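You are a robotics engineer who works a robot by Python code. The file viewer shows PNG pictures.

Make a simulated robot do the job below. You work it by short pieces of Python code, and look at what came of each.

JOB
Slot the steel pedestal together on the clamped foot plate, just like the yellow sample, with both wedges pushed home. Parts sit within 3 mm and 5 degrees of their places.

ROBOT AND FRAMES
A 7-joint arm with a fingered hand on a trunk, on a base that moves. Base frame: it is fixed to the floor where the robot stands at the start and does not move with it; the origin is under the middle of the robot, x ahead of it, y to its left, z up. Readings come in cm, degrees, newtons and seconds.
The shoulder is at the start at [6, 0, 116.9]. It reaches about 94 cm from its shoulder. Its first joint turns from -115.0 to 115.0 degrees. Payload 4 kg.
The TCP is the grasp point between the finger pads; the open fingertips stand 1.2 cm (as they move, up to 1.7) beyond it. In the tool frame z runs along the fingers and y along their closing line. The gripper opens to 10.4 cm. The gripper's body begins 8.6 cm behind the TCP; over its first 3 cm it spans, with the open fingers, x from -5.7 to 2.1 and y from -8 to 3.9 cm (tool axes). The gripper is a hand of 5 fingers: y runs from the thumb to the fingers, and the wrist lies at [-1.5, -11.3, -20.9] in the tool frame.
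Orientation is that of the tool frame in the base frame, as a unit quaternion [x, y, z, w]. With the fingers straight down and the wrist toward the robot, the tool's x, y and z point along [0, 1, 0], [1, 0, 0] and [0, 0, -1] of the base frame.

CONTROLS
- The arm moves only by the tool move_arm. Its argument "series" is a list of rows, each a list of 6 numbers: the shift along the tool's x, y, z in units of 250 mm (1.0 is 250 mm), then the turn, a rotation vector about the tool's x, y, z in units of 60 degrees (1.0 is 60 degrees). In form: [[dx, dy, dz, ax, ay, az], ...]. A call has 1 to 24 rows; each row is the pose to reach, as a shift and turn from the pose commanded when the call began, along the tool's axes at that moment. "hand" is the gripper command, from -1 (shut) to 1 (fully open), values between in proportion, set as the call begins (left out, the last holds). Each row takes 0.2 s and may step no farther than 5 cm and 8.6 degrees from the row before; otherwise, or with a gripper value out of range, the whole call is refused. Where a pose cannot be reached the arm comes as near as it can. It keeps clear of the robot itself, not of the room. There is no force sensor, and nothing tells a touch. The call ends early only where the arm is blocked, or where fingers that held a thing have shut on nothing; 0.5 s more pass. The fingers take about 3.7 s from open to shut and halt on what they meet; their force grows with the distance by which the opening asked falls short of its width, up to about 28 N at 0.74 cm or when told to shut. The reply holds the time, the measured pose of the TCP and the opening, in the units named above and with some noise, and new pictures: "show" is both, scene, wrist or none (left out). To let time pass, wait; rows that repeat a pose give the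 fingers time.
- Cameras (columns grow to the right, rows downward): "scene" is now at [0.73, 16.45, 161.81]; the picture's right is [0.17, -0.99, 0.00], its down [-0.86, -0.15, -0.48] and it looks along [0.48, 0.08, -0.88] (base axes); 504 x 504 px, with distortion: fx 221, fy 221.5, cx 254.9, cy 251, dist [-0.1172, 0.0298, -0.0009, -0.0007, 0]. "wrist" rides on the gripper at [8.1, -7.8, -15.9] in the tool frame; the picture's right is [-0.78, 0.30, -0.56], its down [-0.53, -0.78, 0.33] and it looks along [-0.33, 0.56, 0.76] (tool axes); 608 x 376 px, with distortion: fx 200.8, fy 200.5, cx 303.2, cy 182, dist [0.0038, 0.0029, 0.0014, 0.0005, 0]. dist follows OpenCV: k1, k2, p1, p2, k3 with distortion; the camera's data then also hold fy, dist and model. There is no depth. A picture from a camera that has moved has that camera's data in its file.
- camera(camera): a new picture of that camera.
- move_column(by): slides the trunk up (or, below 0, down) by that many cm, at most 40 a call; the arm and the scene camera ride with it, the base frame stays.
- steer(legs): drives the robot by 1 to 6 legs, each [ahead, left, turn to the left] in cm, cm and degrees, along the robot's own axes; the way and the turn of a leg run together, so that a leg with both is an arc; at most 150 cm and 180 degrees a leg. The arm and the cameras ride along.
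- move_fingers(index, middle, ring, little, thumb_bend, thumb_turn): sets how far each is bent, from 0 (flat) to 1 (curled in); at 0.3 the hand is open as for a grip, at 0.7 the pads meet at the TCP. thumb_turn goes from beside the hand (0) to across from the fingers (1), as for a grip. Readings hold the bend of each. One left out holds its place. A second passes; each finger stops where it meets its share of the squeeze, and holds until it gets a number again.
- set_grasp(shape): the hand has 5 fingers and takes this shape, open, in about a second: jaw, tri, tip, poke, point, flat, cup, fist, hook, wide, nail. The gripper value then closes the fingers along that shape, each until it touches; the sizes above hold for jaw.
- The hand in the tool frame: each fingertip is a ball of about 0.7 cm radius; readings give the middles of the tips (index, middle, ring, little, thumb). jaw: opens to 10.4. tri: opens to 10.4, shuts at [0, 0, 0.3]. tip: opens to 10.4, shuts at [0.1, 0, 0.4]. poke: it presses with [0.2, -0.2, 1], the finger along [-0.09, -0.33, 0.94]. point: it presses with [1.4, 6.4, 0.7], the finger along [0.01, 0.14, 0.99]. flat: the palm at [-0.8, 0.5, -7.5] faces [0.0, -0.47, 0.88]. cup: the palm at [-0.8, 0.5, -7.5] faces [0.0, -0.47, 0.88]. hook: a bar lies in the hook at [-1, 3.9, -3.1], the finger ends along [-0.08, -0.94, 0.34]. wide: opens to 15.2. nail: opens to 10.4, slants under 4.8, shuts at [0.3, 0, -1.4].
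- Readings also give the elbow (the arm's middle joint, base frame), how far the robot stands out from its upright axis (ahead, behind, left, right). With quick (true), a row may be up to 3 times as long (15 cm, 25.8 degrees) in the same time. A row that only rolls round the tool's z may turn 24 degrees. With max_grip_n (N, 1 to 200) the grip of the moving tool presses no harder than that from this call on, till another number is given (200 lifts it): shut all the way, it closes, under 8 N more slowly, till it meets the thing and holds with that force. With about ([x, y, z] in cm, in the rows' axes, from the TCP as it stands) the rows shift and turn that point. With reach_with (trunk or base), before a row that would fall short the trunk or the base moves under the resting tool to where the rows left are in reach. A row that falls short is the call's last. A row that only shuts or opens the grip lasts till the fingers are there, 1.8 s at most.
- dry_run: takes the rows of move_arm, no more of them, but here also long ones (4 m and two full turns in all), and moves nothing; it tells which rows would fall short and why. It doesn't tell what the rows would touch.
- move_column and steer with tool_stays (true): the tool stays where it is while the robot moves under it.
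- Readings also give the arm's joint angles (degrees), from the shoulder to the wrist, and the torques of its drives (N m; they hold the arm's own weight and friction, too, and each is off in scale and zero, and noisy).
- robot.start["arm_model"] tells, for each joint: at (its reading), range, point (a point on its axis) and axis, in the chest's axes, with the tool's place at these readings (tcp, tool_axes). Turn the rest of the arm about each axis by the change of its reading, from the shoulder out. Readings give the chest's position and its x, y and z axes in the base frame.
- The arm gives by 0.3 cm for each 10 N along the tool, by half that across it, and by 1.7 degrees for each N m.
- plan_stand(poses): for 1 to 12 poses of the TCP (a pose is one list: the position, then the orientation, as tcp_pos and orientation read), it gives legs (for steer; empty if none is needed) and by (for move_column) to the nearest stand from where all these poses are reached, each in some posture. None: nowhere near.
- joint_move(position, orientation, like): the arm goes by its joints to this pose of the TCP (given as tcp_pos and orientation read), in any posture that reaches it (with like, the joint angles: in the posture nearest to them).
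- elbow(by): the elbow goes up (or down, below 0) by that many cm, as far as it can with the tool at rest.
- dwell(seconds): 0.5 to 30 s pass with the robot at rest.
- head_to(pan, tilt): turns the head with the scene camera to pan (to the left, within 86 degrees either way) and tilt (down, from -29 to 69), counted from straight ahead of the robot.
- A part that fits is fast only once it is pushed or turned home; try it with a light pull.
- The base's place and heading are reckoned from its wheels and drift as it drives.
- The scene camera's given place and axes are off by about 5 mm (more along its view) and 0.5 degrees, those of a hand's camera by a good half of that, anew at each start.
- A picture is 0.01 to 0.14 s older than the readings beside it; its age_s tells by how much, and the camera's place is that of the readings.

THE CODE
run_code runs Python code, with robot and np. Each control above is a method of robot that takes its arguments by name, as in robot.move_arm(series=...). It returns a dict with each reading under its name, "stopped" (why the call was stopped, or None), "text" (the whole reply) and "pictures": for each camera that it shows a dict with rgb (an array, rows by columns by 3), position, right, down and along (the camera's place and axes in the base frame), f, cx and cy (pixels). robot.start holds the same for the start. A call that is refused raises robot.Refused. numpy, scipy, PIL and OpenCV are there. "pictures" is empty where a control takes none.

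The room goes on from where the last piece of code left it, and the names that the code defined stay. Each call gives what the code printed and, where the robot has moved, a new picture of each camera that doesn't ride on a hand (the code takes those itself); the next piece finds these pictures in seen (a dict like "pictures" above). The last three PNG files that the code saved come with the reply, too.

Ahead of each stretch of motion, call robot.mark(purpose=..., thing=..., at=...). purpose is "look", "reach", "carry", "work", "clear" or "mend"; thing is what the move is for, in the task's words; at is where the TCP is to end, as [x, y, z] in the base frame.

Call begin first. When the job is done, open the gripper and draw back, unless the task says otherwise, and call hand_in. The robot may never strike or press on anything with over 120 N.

Request:
begin()

```text
The code runs in /workdir/runs/start0.
time_s: 0.0
tcp_pos: [44.25, -13.48, 114.89]
orientation: [0.707, 0.707, 0.0, 0.001]
gripper_width: 10.37
shape: jaw
bend: [0.3, 0.3, 0.3, 0.3, 0.3, 0.97]
fingertips: [[0.65, 5.77, 0.35], [-1.07, 5.89, 0.37], [-2.88, 5.93, 0.02], [-4.3, 5.7, -1.9], [-0.02, -5.91, 0.1]]
joint angles: [18.0, -0.7, -11.1, 117.8, 31.6, 33.7, -51.2]
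joint torques: [1.41, -7.96, 0.69, -7.89, 0.56, -0.51, -0.02]
elbow: [5.68, 0.23, 152.05]
trunk travel left (down, up): [-74.9, 24.1]
robot x, y, heading: [-0.19, 0.08, -0.2]
stands out: [51.9, 27.6, 27.6, 27.6]
chest position: [0.08, 0.14, 116.9]
chest axes: [[1.0, 0.0, -0.0007], [0.0, 1.0, -0.0003], [0.0007, 0.0003, 1.0]]
head pan, tilt: [9.6, 61.1]
at 0 s; pictures: scene
```

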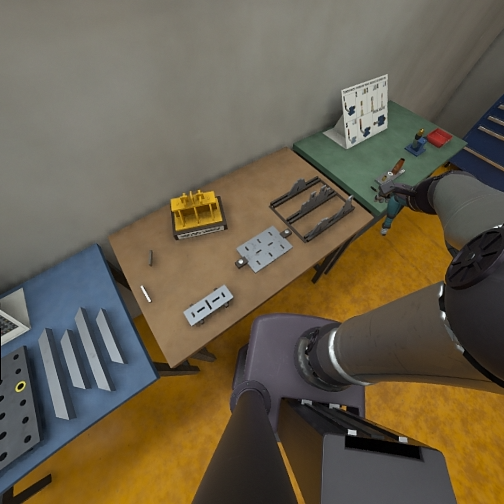

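```python
from PIL import Image
import cv2, json
s=robot.start
for k,v in s.items():
    if k not in('pictures',): print(k,v)
for k,v in s['pictures'].items():
    print(k,{a:b for a,b in v.items() if a!='rgb'})
im=s['pictures']['scene']['rgb']
Image.fromarray(im[130:380,100:390]).resize((1160,1000),Image.LANCZOS).save('a.png')
w=robot.camera(camera='wrist')
print(w['text'])
Image.fromarray(w['pictures']['wrist']['rgb']).resize((1216,752),Image.LANCZOS).save('w.png')
```

```text
stopped None
text time_s: 0.0
tcp_pos: [44.25, -13.48, 114.89]
orientation: [0.707, 0.707, 0.0, 0.001]
gripper_width: 10.37
shape: jaw
bend: [0.3, 0.3, 0.3, 0.3, 0.3, 0.97]
fingertips: [[0.65, 5.77, 0.35], [-1.07, 5.89, 0.37], [-2.88, 5.93, 0.02], [-4.3, 5.7, -1.9], [-0.02, -5.91, 0.1]]
joint angles: [18.0, -0.7, -11.1, 117.8, 31.6, 33.7, -51.2]
joint torques: [1.41, -7.96, 0.69, -7.89, 0.56, -0.51, -0.02]
elbow: [5.68, 0.23, 152.05]
trunk travel left (down, up): [-74.9, 24.1]
robot x, y, heading: [-0.19, 0.08, -0.2]
stands out: [51.9, 27.6, 27.6, 27.6]
chest position: [0.08, 0.14, 116.9]
chest axes: [[1.0, 0.0, -0.0007], [0.0, 1.0, -0.0003], [0.0007, 0.0003, 1.0]]
head pan, tilt: [9.6, 61.1]
time_s 0.0
tcp_pos [44.25, -13.48, 114.89]
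orientation [0.707, 0.707, 0.0, 0.001]
gripper_width 10.37
shape jaw
bend [0.3, 0.3, 0.3, 0.3, 0.3, 0.97]
fingertips [[0.65, 5.77, 0.35], [-1.07, 5.89, 0.37], [-2.88, 5.93, 0.02], [-4.3, 5.7, -1.9], [-0.02, -5.91, 0.1]]
joint angles [18.0, -0.7, -11.1, 117.8, 31.6, 33.7, -51.2]
joint torques [1.41, -7.96, 0.69, -7.89, 0.56, -0.51, -0.02]
elbow [5.68, 0.23, 152.05]
trunk travel left (down, up) [-74.9, 24.1]
robot x, y, heading [-0.19, 0.08, -0.2]
stands out [51.9, 27.6, 27.6, 27.6]
chest position [0.08, 0.14, 116.9]
chest axes [[1.0, 0.0, -0.0007], [0.0, 1.0, -0.0003], [0.0007, 0.0003, 1.0]]
head pan, tilt [9.6, 61.1]
arm_model {'at': [18.01, -0.71, -11.1, 117.77, 31.61, 33.69, -51.17], 'range': [[-112.0, 112.0], [-18.0, 155.0], [-147.0, 147.0], [2.0, 152.0], [-164.0, 164.0], [-115.0, 115.0], [-172.0, 172.0]], 'point': [[5.93, -0.03, -9.98], [5.92, -0.04, 0.02], [5.79, 0.0, 10.51], [5.49, 0.08, 35.01], [14.21, -4.75, 29.92], [32.75, -15.04, 19.1], [36.96, -15.04, 13.51]], 'axis': [[0.0007, 0.0003, -1.0], [0.3091, 0.951, 0.0005], [-0.0125, 0.0035, 0.9999], [0.4865, 0.8737, 0.003], [0.7788, -0.4321, -0.4548], [0.6219, 0.6269, 0.4693], [0.6023, 0.0002, -0.7983]], 'slides': [False, False, False, False, False, False, False], 'tcp': [44.11, -13.53, -1.82], 'tool_axes': [[0.0, 1.0, 0.0003], [1.0, 0.0, 0.0006], [0.0006, 0.0003, -1.0]]}
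scene {'position': array([  0.73,  16.45, 161.81]), 'right': array([ 1.664e-01, -9.861e-01,  2.000e-04]), 'down': array([-0.8634, -0.1458, -0.483 ]), 'along': array([ 0.4763,  0.0802, -0.8756]), 'f': 221.0, 'cx': 254.9, 'cy': 251.0, 'fy': 221.5, 'dist': array([-0.1172,  0.0298, -0.0009, -0.0007,  0.    ]), 'model': 'radial', 'age_s': 0.045}
wrist {'position': array([ 36.4 ,  -5.4 , 130.91]), 'right': array([ 0.2962, -0.7757,  0.5573]), 'down': array([-0.7767, -0.5352, -0.3321]), 'along': array([ 0.5558, -0.3344, -0.761 ]), 'f': 200.8, 'cx': 303.2, 'cy': 182.0, 'fy': 200.5, 'dist': array([0.0038, 0.0029, 0.0014, 0.0005, 0.    ]), 'model': 'radial', 'age_s': 0.015}
taken
at 0 s; pictures: a.png, w.png
```

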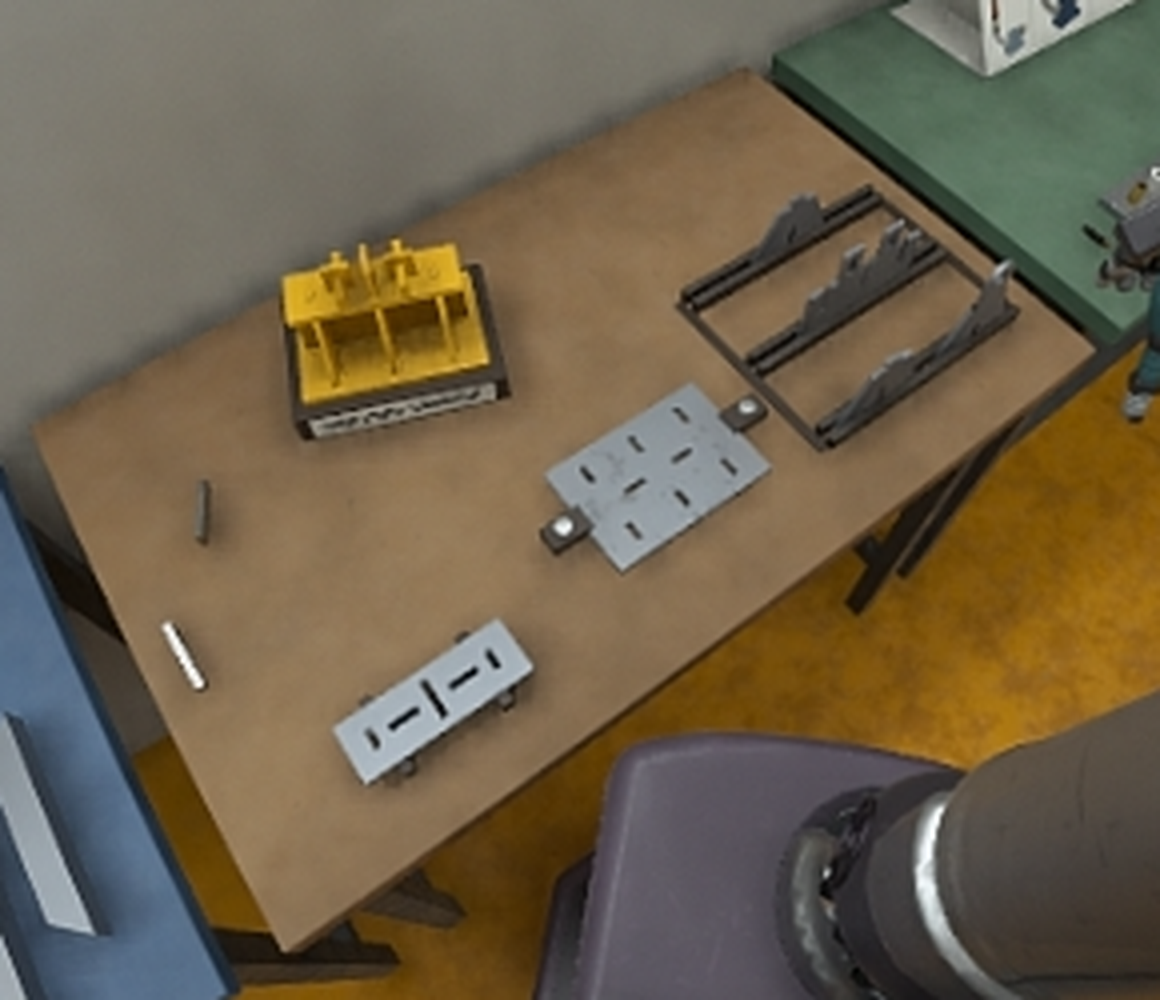

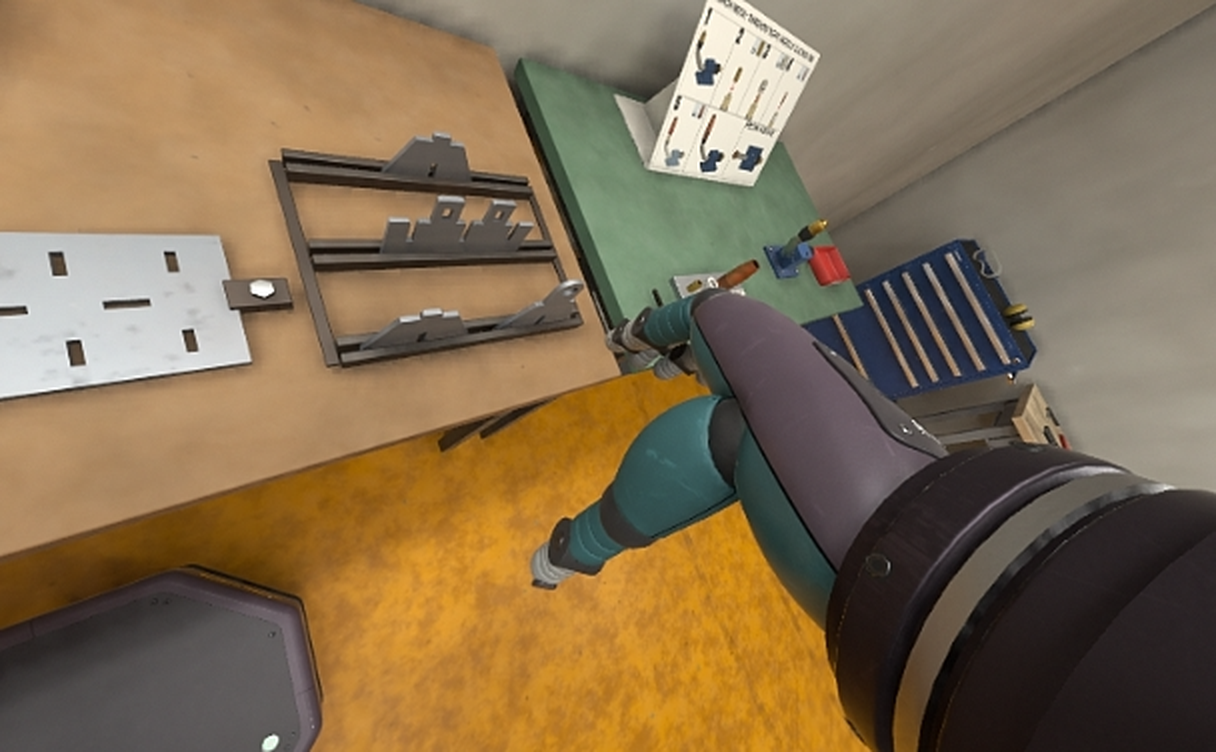

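```python
from scipy.spatial.transform import Rotation as Rot
from scipy.optimize import least_squares
from PIL import ImageDraw
def KD(p): return np.array([[p['f'],0,p['cx']],[0,p['fy'],p['cy']],[0,0,1.]]),np.array(p['dist'],float)
def RC(p):
    R=np.array([p['right'],p['down'],p['along']],float); u,_,vt=np.linalg.svd(R); return u@vt
def ray(p,uv):
    K,D=KD(p); q=cv2.undistortPointsIter(np.array(uv,float).reshape(-1,1,2),K,D,None,None,(3,100,1e-9)).reshape(-1,2)
    d=np.c_[q,np.ones(len(q))]@RC(p); return d/np.linalg.norm(d,axis=1)[:,None]
def onz(p,uv,z):
    d=ray(p,uv); o=np.array(p['position']); return o+d*((z-o[2])/d[:,2])[:,None]
def proj(p,P):
    K,D=KD(p); Q=(np.array(P,float).reshape(-1,3)-p['position'])@RC(p).T
    x=Q[:,0]/Q[:,2];y=Q[:,1]/Q[:,2];r2=x*x+y*y
    g=1+D[0]*r2+D[1]*r2*r2+D[4]*r2**3
    xd=x*g+2*D[2]*x*y+D[3]*(r2+2*x*x); yd=y*g+D[2]*(r2+2*y*y)+2*D[3]*x*y
    return np.c_[K[0,0]*xd+K[0,2],K[1,1]*yd+K[1,2]]
def tri(obs):
    A=np.zeros((3,3));b=np.zeros(3)
    for p,uv in obs:
        d=ray(p,uv)[0];M=np.eye(3)-np.outer(d,d);A+=M;b+=M@p['position']
    X=np.linalg.solve(A,b)
    return X,[float(np.linalg.norm(proj(p,X)[0]-uv).round(2)) for p,uv in obs]
def snap(cam,n=8):
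    ps=[robot.camera(camera=cam)['pictures'][cam] for i in range(n)]
    p=dict(ps[-1]); p['rgb']=np.mean([q['rgb'].astype(np.float32) for q in ps],0)
    for k in('position','right','down','along'): p[k]=np.mean([q[k] for q in ps],0)
    return p
def zoom(p,box,sc,fn,gain=1,gamma=1,grid=10,lines=None,pts=None):
    x0,y0,x1,y1=box
    a=p['rgb'][y0:y1,x0:x1].astype(np.float32)
    a=cv2.resize(a,None,fx=sc,fy=sc,interpolation=cv2.INTER_CUBIC)
    a=255*np.clip(a*gain/255,0,1)**gamma
    im=Image.fromarray(a.astype(np.uint8)); d=ImageDraw.Draw(im)
    T=lambda u:((u[0]-x0+.5)*sc-.5,(u[1]-y0+.5)*sc-.5)
    if grid:
        for x in range(-(-x0//grid)*grid,x1,grid):
            X=T((x,0))[0]; d.line([(X,0),(X,8)],fill=(255,255,255)); d.text((X+2,8),str(x),fill=(255,255,255))
        for y in range(-(-y0//grid)*grid,y1,grid):
            Y=T((0,y))[1]; d.line([(0,Y),(8,Y)],fill=(255,255,255)); d.text((10,Y-5),str(y),fill=(255,255,255))
    for L in lines or []:
        d.line([T(u) for u in proj(p,L)],fill=(255,0,0))
    if pts is not None:
        for u in proj(p,pts):
            X,Y=T(u); d.ellipse([X-2,Y-2,X+2,Y+2],outline=(0,255,0))
    im.save(fn)
np.set_printoptions(precision=2,suppress=True,linewidth=150)
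S0=snap('scene',12);W0=snap('wrist',12)
zoom(S0,(160,180,240,250),14,'a.png')
zoom(S0,(225,165,365,285),9,'b.png')
zoom(W0,(0,50,310,210),5,'c.png',gamma=.8)
print(robot.camera(camera='wrist')['text'])
```

```text
taken
at 0 s; pictures: a.png, b.png, c.png
```

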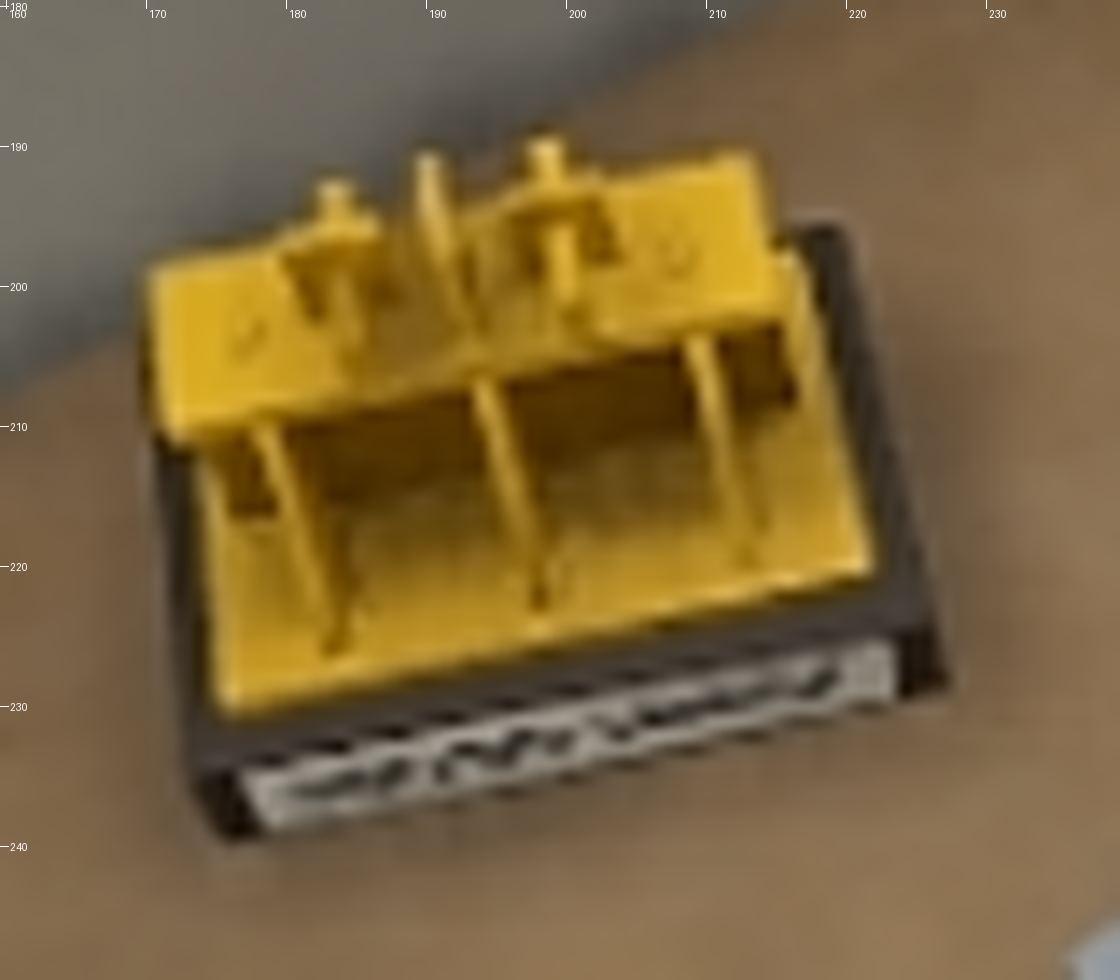

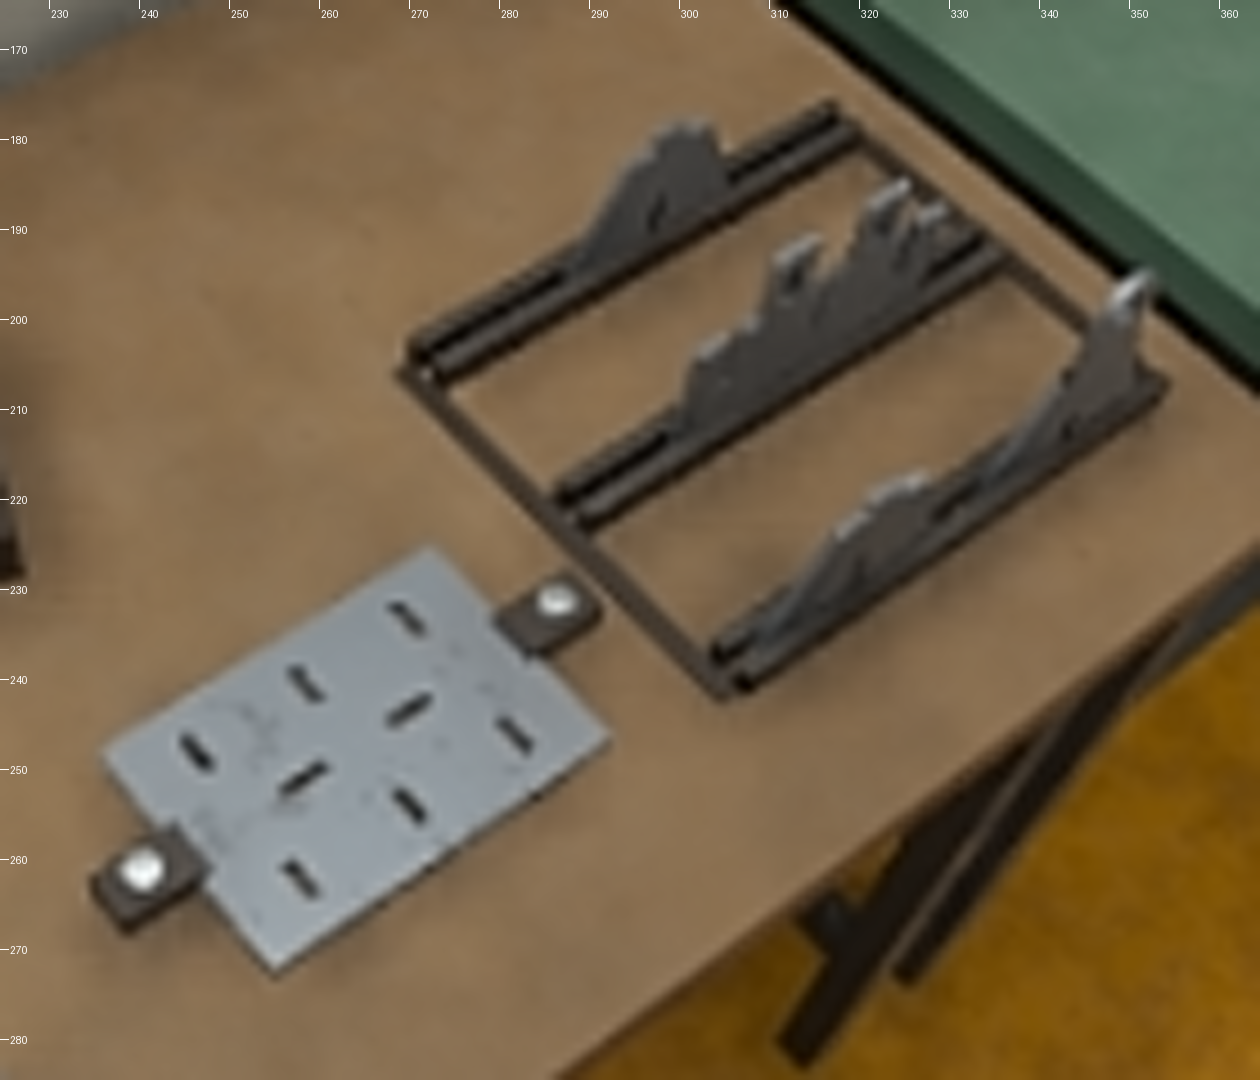

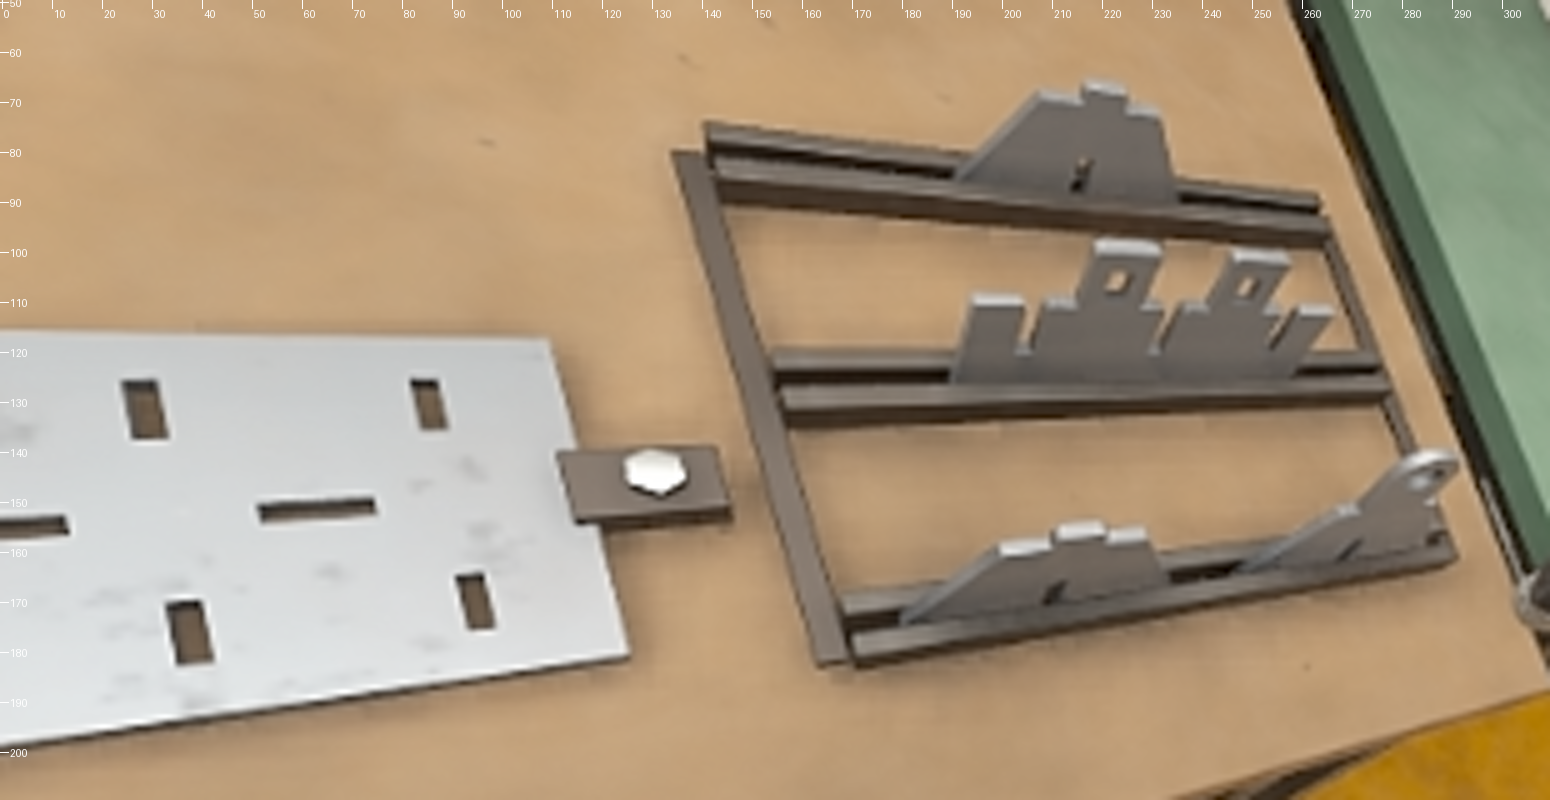

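```python
def Z(box,sc): return lambda X,Y:np.array([(X+.5)/sc-.5+box[0],(Y+.5)/sc-.5+box[1]])
b=Z((225,165),9);c=Z((0,50),5)
pairs={'plate FR':((430,546),(549,340)),'plate NR':((612,737),(630,654)),'slotFR':((407,619),(429,404)),'slotNR':((515,735),(476,601)),'slotFM':((305,684),(145,409)),'slotNM':((409,805),(190,632)),'slotR':((409,709),(317,510)),
'bolt':((556,599),(655,470)),'lugL':((797,246),(1128,246)),'lugR':((890,190),(1262,256)),'ribN tab':((900,485),(1081,530)),'eye':((1135,280),(1430,455)),'ribF tab':((685,125),(1104,88)),'rack NL':((724,702),(820,668)),'rack FL':((394,374),(671,152)),'webL':((710,350),(997,300))}
for k,(u,v) in pairs.items(): print(k,*tri([(S0,b(*u)),(W0,c(*v))]))
print('table corner',tri([(S0,np.array([373.5,217.3])),(W0,np.array([309.5,187.5]))]))
zoom(S0,(125,235,245,335),10,'a.png')
zoom(W0,(170,55,300,190),9,'b.png',gamma=.8)
```

```text
plate FR [57.57 18.26 82.74] [0.24, 0.52]
plate NR [48.26  8.47 82.68] [0.66, 1.42]
slotFR [52.96 18.75 82.96] [0.43, 0.99]
slotNR [47.45 12.96 83.  ] [0.57, 1.31]
slotFM [48.27 22.88 83.42] [0.54, 1.4]
slotNM [42.85 17.24 83.28] [0.7, 1.8]
slotR [47.81 17.94 83.28] [0.59, 1.46]
bolt [54.49 11.95 84.16] [0.37, 0.81]
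lugL [70.71  3.11 92.98] [0.32, 0.61]
lugR [75.73 -1.42 92.65] [0.41, 0.72]
ribN tab [58.29 -2.3  91.4 ] [0.26, 0.5]
eye [ 72.85 -13.64  91.72] [0.09, 0.15]
ribF tab [78.84  8.73 92.09] [0.25, 0.47]
rack NL [51.28  3.34 82.24] [0.72, 1.44]
rack FL [68.43 21.53 82.41] [0.08, 0.16]
webL [67.06  6.34 88.98] [0.24, 0.47]
table corner (array([ 75.75, -31.72,  76.62]), [1.27, 1.69])
at 0 s; pictures: a.png, b.png
```

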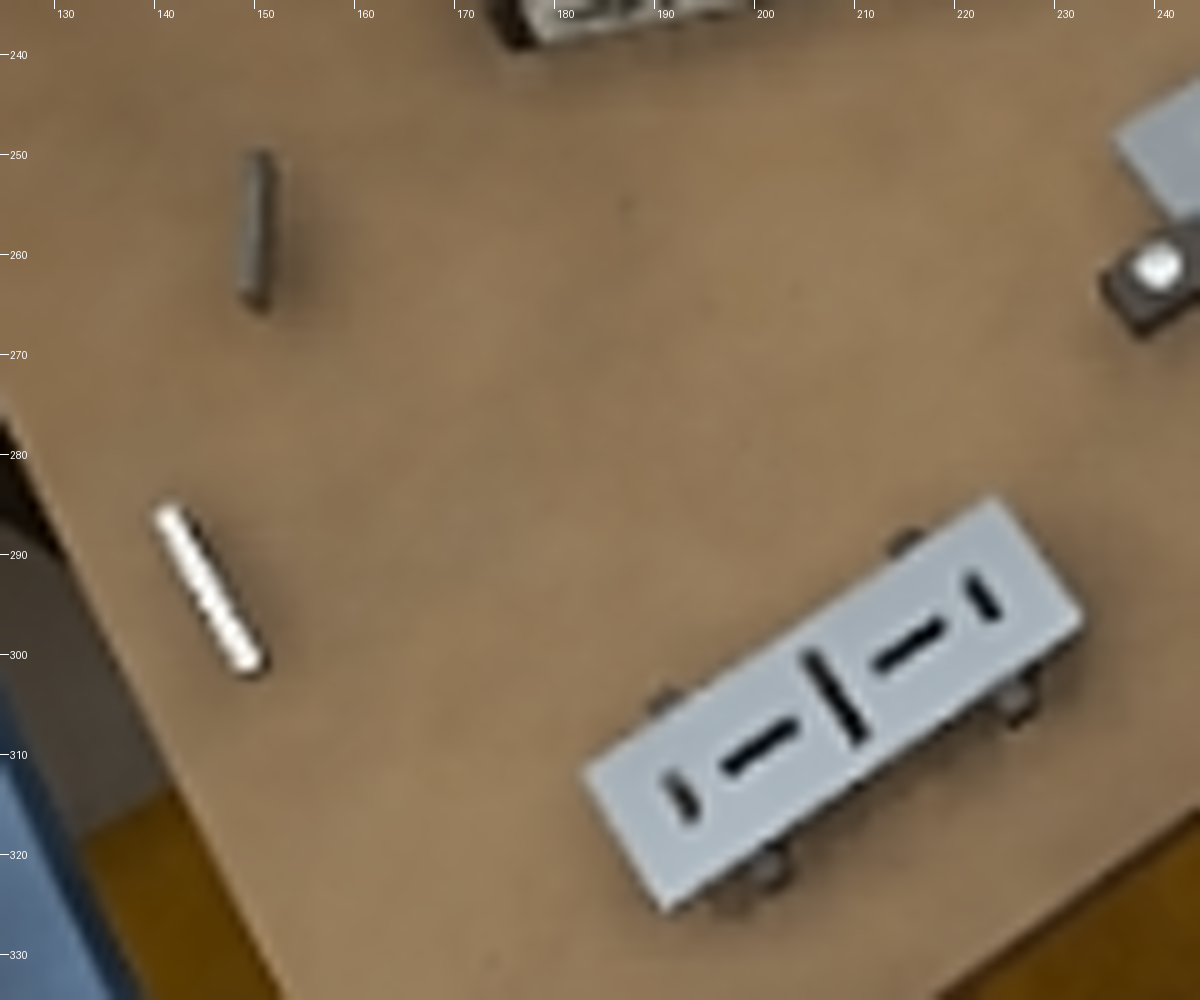

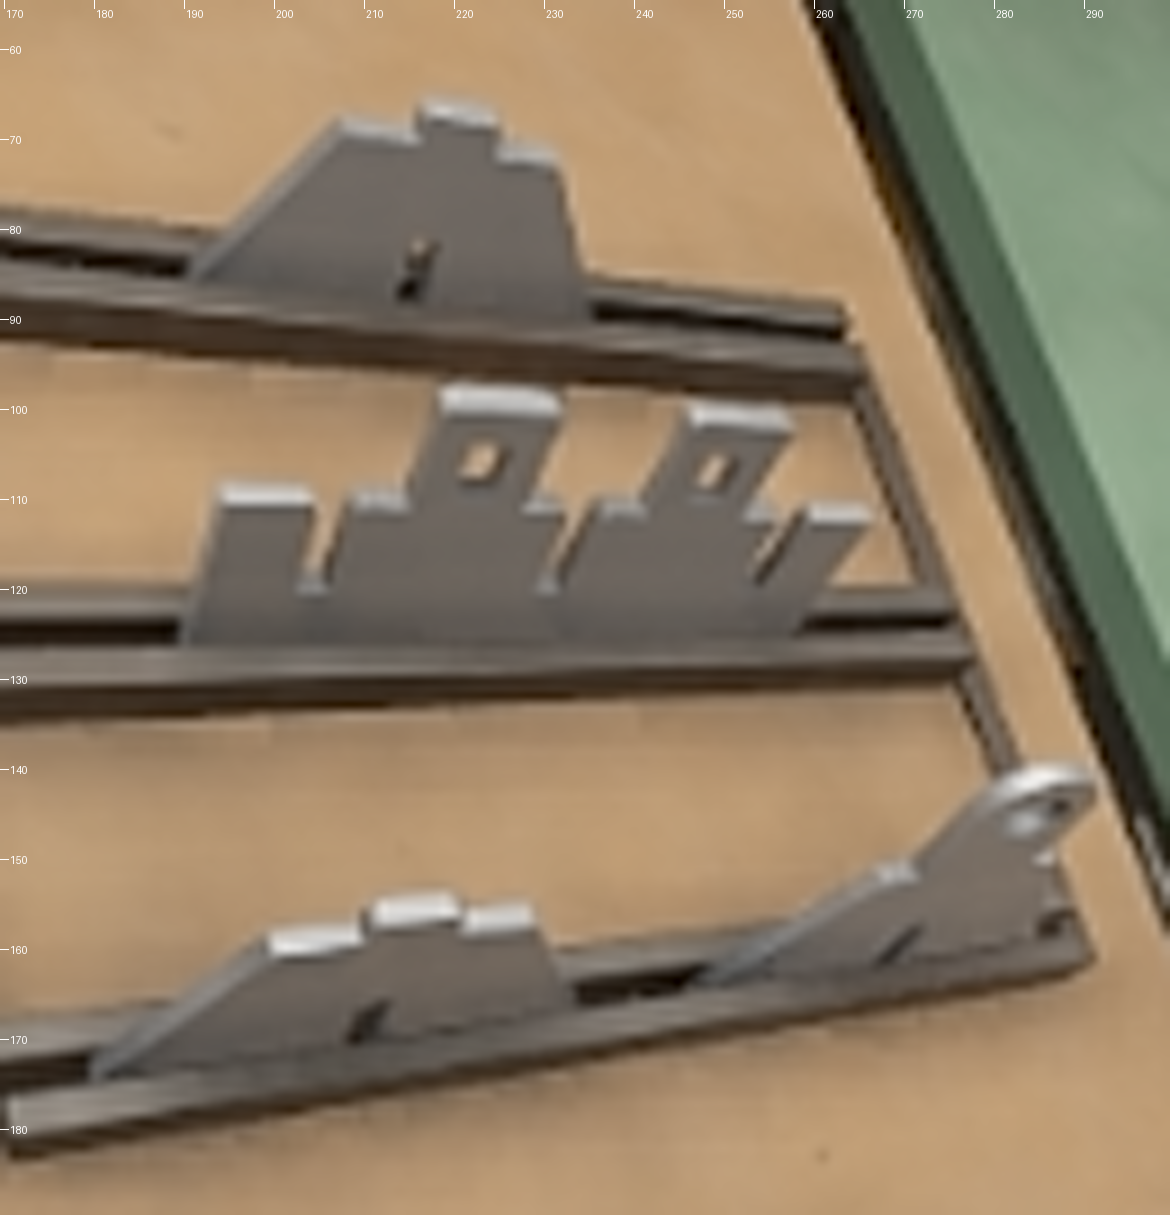

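```python
def rect(p,O,U,V,ur,vr,ppc,fn=None,gamma=1,gain=1,step=1,lines=None):
    us=np.arange(ur[0],ur[1],1/ppc);vs=np.arange(vr[1],vr[0],-1/ppc)
    uu,vv=np.meshgrid(us,vs);P=np.array(O)+uu[...,None]*np.array(U)+vv[...,None]*np.array(V)
    q=proj(p,P.reshape(-1,3)).reshape(len(vs),len(us),2).astype(np.float32)
    a=cv2.remap(p['rgb'].astype(np.float32),q[...,0],q[...,1],cv2.INTER_CUBIC)
    if fn:
        im=Image.fromarray((255*np.clip(a*gain/255,0,1)**gamma).astype(np.uint8));d=ImageDraw.Draw(im)
        for u in np.arange(np.ceil(ur[0]/step)*step,ur[1],step):
            X=(u-ur[0])*ppc;d.text((X+2,2),'%g'%u,fill=(255,255,255))
            for v in np.arange(np.ceil(vr[0]/step)*step,vr[1],step):
                Y=(vr[1]-v)*ppc;d.line([(X-2,Y),(X+2,Y)],fill=(0,255,255));d.line([(X,Y-2),(X,Y+2)],fill=(0,255,255))
        for v in np.arange(np.ceil(vr[0]/step)*step,vr[1],step): d.text((2,(vr[1]-v)*ppc-10),'%g'%v,fill=(255,255,255))
        for L in lines or []: d.line([((u-ur[0])*ppc,(vr[1]-v)*ppc) for u,v in L],fill=(255,0,0))
        im.save(fn)
    return a
rect(S0,[0,0,82.5],[1,0,0],[0,1,0],(-10,110),(-35,90),9,'a.png',step=10)
def Rdown(yaw):  # tool y at azimuth yaw
    a=np.radians(yaw);y=np.array([np.cos(a),np.sin(a),0]);z=np.array([0,0,-1.]);return np.c_[np.cross(y,z),y,z]
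def pose(P,R): return [float(v) for v in P]+[float(v) for v in Rot.from_matrix(R).as_quat()]
tests={'web':((73,1,89),47),'webup':((73,1,100),47),'ribF':((78.8,8.7,89),47),'ribFup':((78.8,8.7,100),47),'eye':((73,-13.6,90),47),'ribN':((58,-2,89),47),'foot47':((45.5,20,90),47),'foot-43':((45.5,20,90),-43),'foot137':((45.5,20,90),137),'cap':((24,38,85),47),'w1':((40,62,83),100),'w2':((25,60,83),130)}
for k,(P,y) in tests.items(): print(k,robot.plan_stand(poses=[pose(P,Rdown(y))])['text'])
```

```text
web legs: [[7.5, 0.0, 0.0]]
by: 0.0
webup legs: [[7.5, 0.0, 0.0]]
by: 0.0
ribF legs: [[15.0, 0.0, 0.0]]
by: 0.0
ribFup legs: [[15.0, 0.0, 0.0]]
by: 0.0
eye legs: [[7.5, -7.5, 0.0]]
by: 0.0
ribN legs: []
by: 0.0
foot47 legs: []
by: 0.0
foot-43 legs: []
by: 0.0
foot137 legs: []
by: 0.0
cap legs: []
by: 0.0
w1 legs: [[7.5, 7.5, 0.0]]
by: 0.0
w2 legs: [[0.0, 7.5, 0.0]]
by: 0.0
at 0 s; pictures: scene, a.png
```

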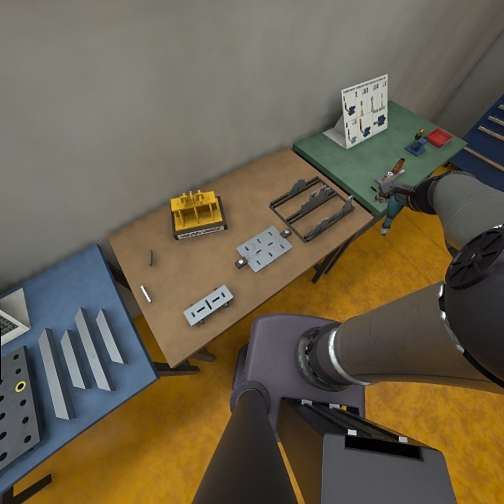

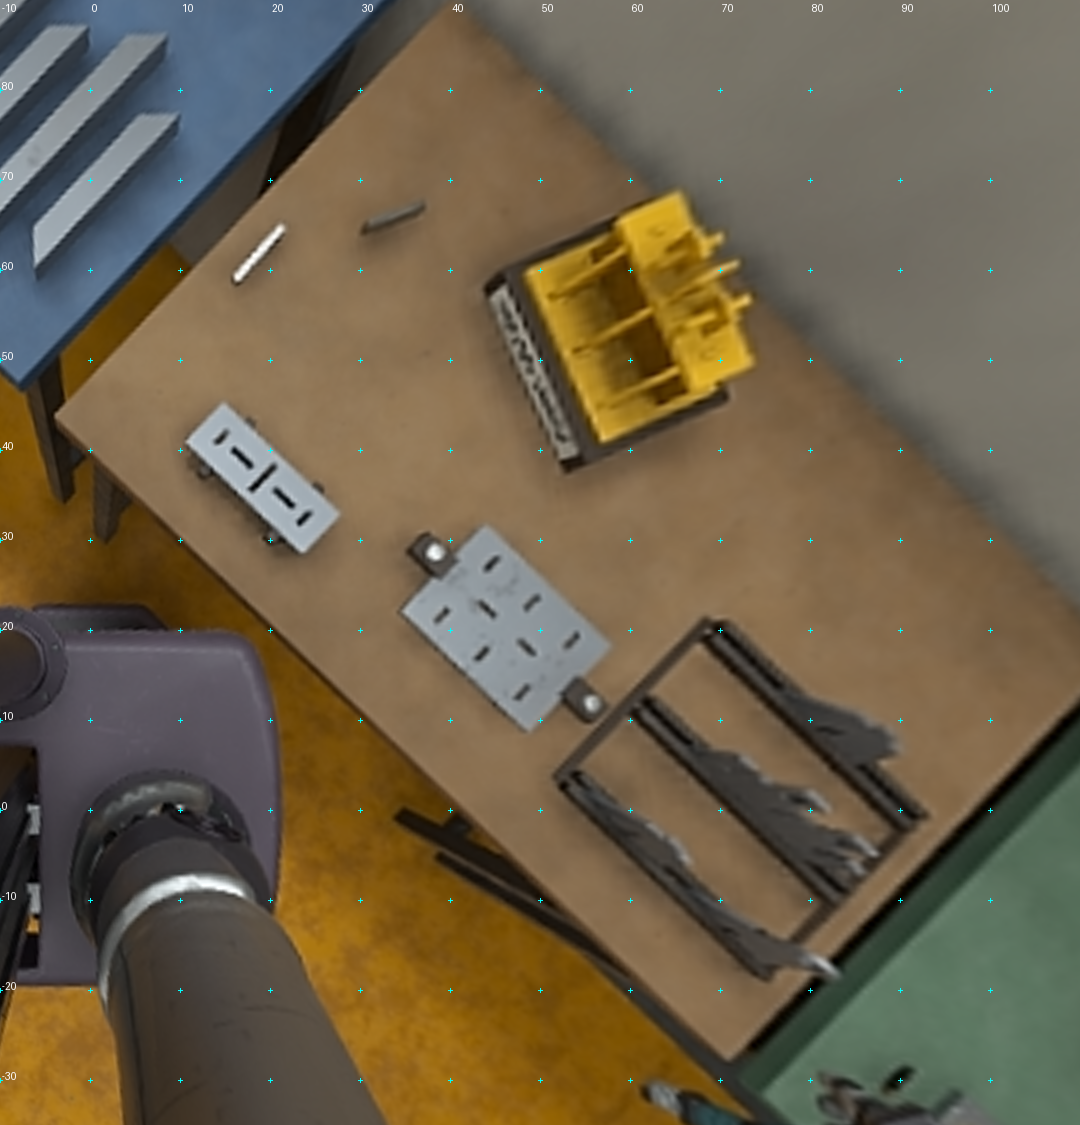

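```python
a0=np.radians(46.4);Vv=np.array([np.cos(a0),np.sin(a0),0]);Uv=np.array([np.sin(a0),-np.cos(a0),0]);Zv=np.array([0,0,1.])
TB=np.c_[Uv,Vv,Zv]
print('feet',onz(S0,[(313,281),(325,273),(215,359),(197,371)],0)@TB)
print('base',onz(W0,[(96,283),(152,298),(161,345)],25)@TB)
print(tri([(S0,np.array([313.5,281])),(W0,np.array([221,224]))])[0]@TB)
ps=[pose(P,Rdown(y)) for P,y in [((73,1,88),47),((73,1,102),47),((80,7,87),47),((80,7,102),47),((74,-15,87),47),((74,-15,102),47),((45.5,20,88),47),((45.5,20,88),137),((41,25,88),137),((19,37,84),47)]]
print(robot.plan_stand(poses=ps)['text'])
rect(W0,[0,0,82.9],Uv,Vv,(8,36),(37,56),45,'a.png')
rect(W0,[0,0,84],Uv,Vv,(32,72),(32,68),30,'b.png',step=2)
zoom(W0,(250,130,400,310),7,'c.png',gamma=.7)
```

```text
feet [[ 63.16  34.95   0.  ]
 [ 75.71  33.97   0.  ]
 [-28.74  33.37   0.  ]
 [-42.66  34.03   0.  ]]
base [[13.87 24.57 25.  ]
 [27.09 11.84 25.  ]
 [26.48 -4.92 25.  ]]
[67.3  34.67 -7.73]
legs: [[15.0, 0.0, 0.0]]
by: 0.0
at 0 s; pictures: scene, a.png, b.png, c.png
```

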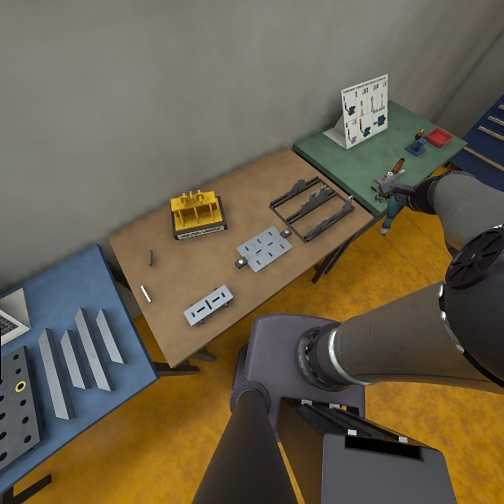

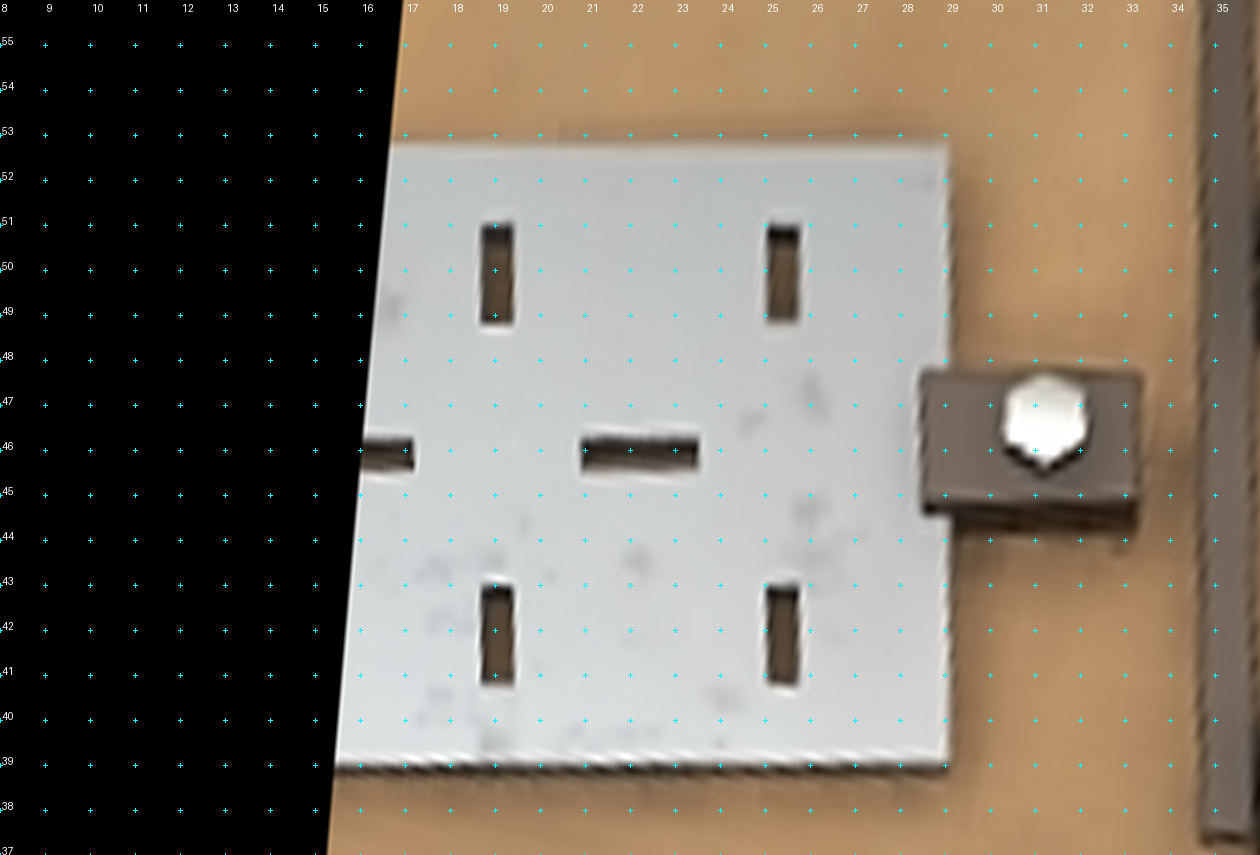

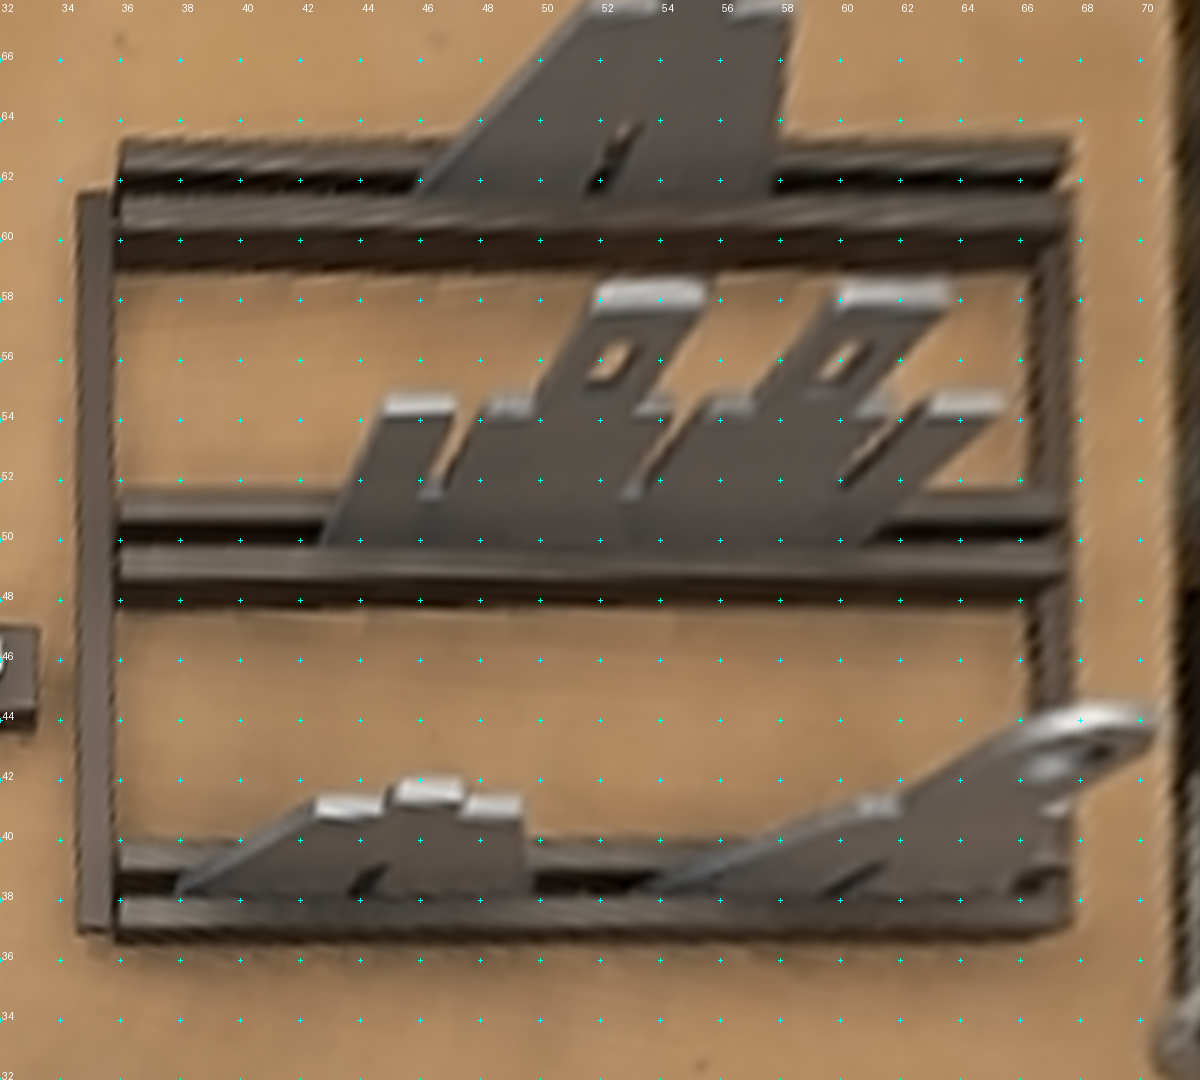

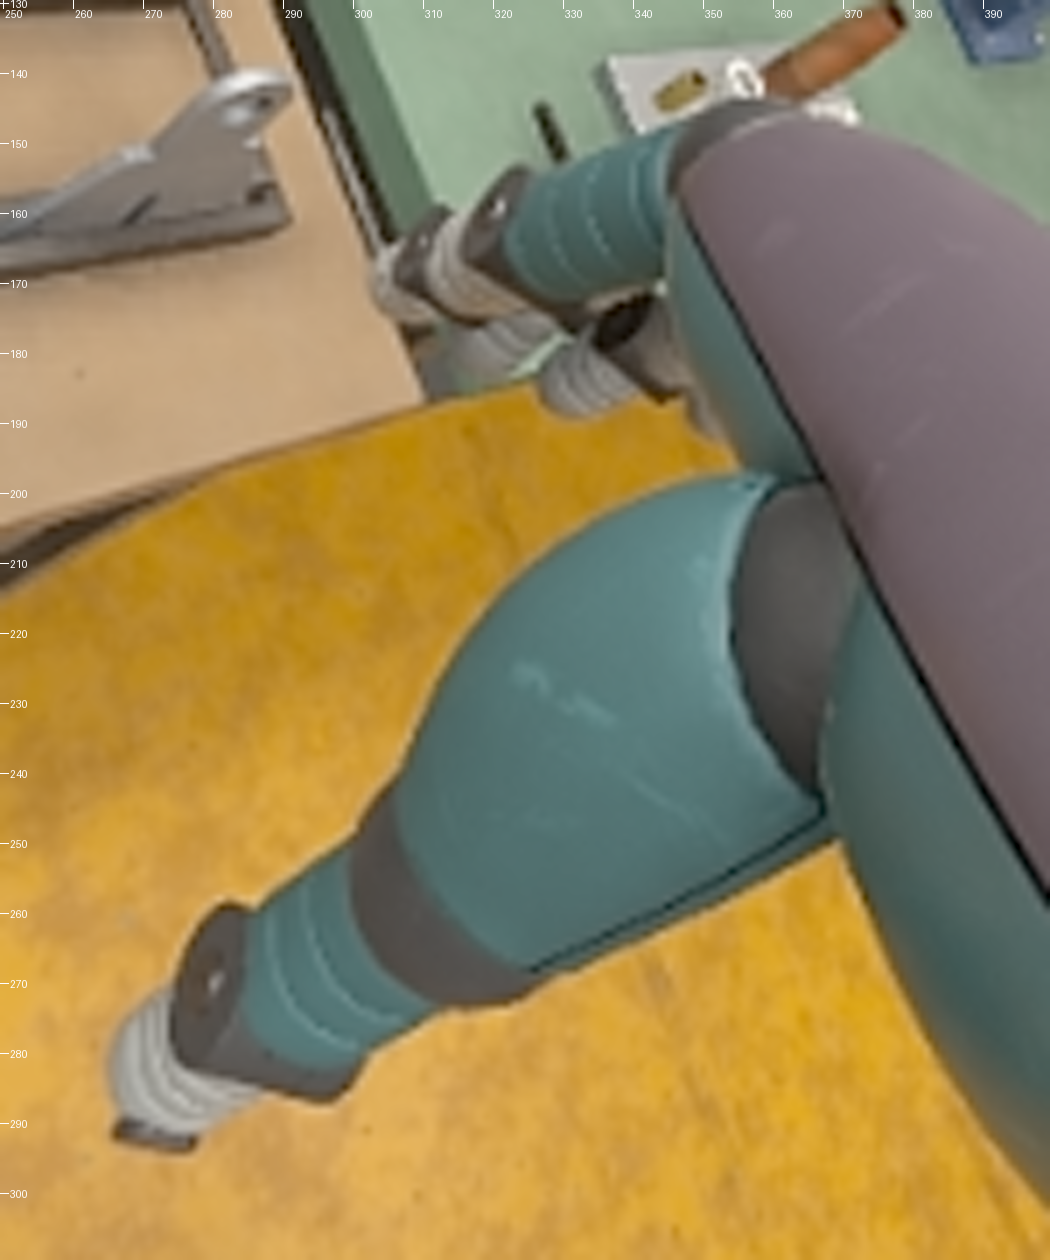

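```python
rect(W0,Vv*49.7,Uv,Zv,(41,63),(82,96),55,'a.png',gamma=.8)
rect(W0,Vv*61.3,Uv,Zv,(43,61),(82,94),55,'b.png',gamma=.8)
AM=robot.start['arm_model']
q0=np.array(AM['at']);AP=np.array(AM['point']);AX=np.array(AM['axis']);AX/=np.linalg.norm(AX,axis=1)[:,None];QR=np.array(AM['range'])
def fk(q):
    R=np.eye(3);t=np.zeros(3);pts=[];axs=[]
    for i in range(7):
        pts.append(R@AP[i]+t);axs.append(R@AX[i])
        Ri=Rot.from_rotvec(AX[i]*np.radians(q[i]-q0[i])).as_matrix()
        t=R@(AP[i]-Ri@AP[i])+t;R=R@Ri
    return R@np.array(AM['tcp'])+t,R@np.array(AM['tool_axes']).T,np.array(pts),np.array(axs)
def ik(P,R,chest,head=0,qs=None):
    Rc=Rot.from_euler('z',head,degrees=True).as_matrix();P=Rc.T@(np.array(P)-chest);R=Rc.T@R
    if qs is None: qs=np.array([-np.degrees(np.arctan2(P[1],P[0]-6)),30,0,100,0,20,0.])
    def f(q):
        p,r,_,_=fk(q);return np.r_[p-P,30*Rot.from_matrix(r@R.T).as_rotvec(),.002*(q-qs)*[1,1,3,1,.3,1,.3]]
    s=least_squares(f,np.clip(qs,QR[:,0]+1,QR[:,1]-1),bounds=(QR[:,0],QR[:,1]));return s.x,np.linalg.norm(s.fun[:6])
T_=lambda u,v,z:TB@np.array([u,v,z],float)
tests={'web':((52,50,88),46),'ribF':((53,61.5,88),46),'ribFup':((53,61.5,100),46),'eye':((62,38.5,88),46),'ribN':((45,38.5,88),46),'foot':((19,46,88),46),'footR-44':((25,48,88),-44),'footR136':((25,48,88),136),'footL136':((13,48,88),136),'cap':((-11.8,40,84),46),'w1':((-29,58,83),136),'w2':((-21,71,83),112)}
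for ch in [T_(22,1,97)]:
    for k,(P,y) in tests.items():
        q,e=ik(T_(*P),Rdown(y),ch);print(k,q.round(0),round(e,2))
print(fk(q0)[1],AX[6])
```

```text
web [ -7.  24.   0. 100.  44.  33. -72.] 0.0
ribF [-14.  38.   0.  78.  32.  35. -53.] 0.0
ribFup [-14.  32.   0.  67.  24.  50. -42.] 0.0
eye [ 13.  24.   0. 100.  47.  45. -90.] 0.0
ribN [ -5.   6.  -1. 125.  52.  31. -84.] 0.0
foot [-58.   6.  -0. 125. -29.  14.  38.] 0.0
footR-44 [-64.  25.  -0. 100. -37.  72. 124.] 0.0
footR136 [ -33.   28.    0.   96.   38.   71. -120.] 0.0
footL136 [ -49.   26.    0.   98.   43.   62. -110.] 0.0
cap [-104.   29.   -0.  101.  -52.   40.   96.] 0.0
w1 [-85.  83.   0.   2.  29.  71. -54.] 0.21
w2 [-77.  84.   0.   2.  23.  62. -40.] 2.19
[[ 0.  1.  0.]
 [ 1.  0.  0.]
 [ 0.  0. -1.]] [ 0.6  0.  -0.8]
at 0 s; pictures: a.png, b.png
```

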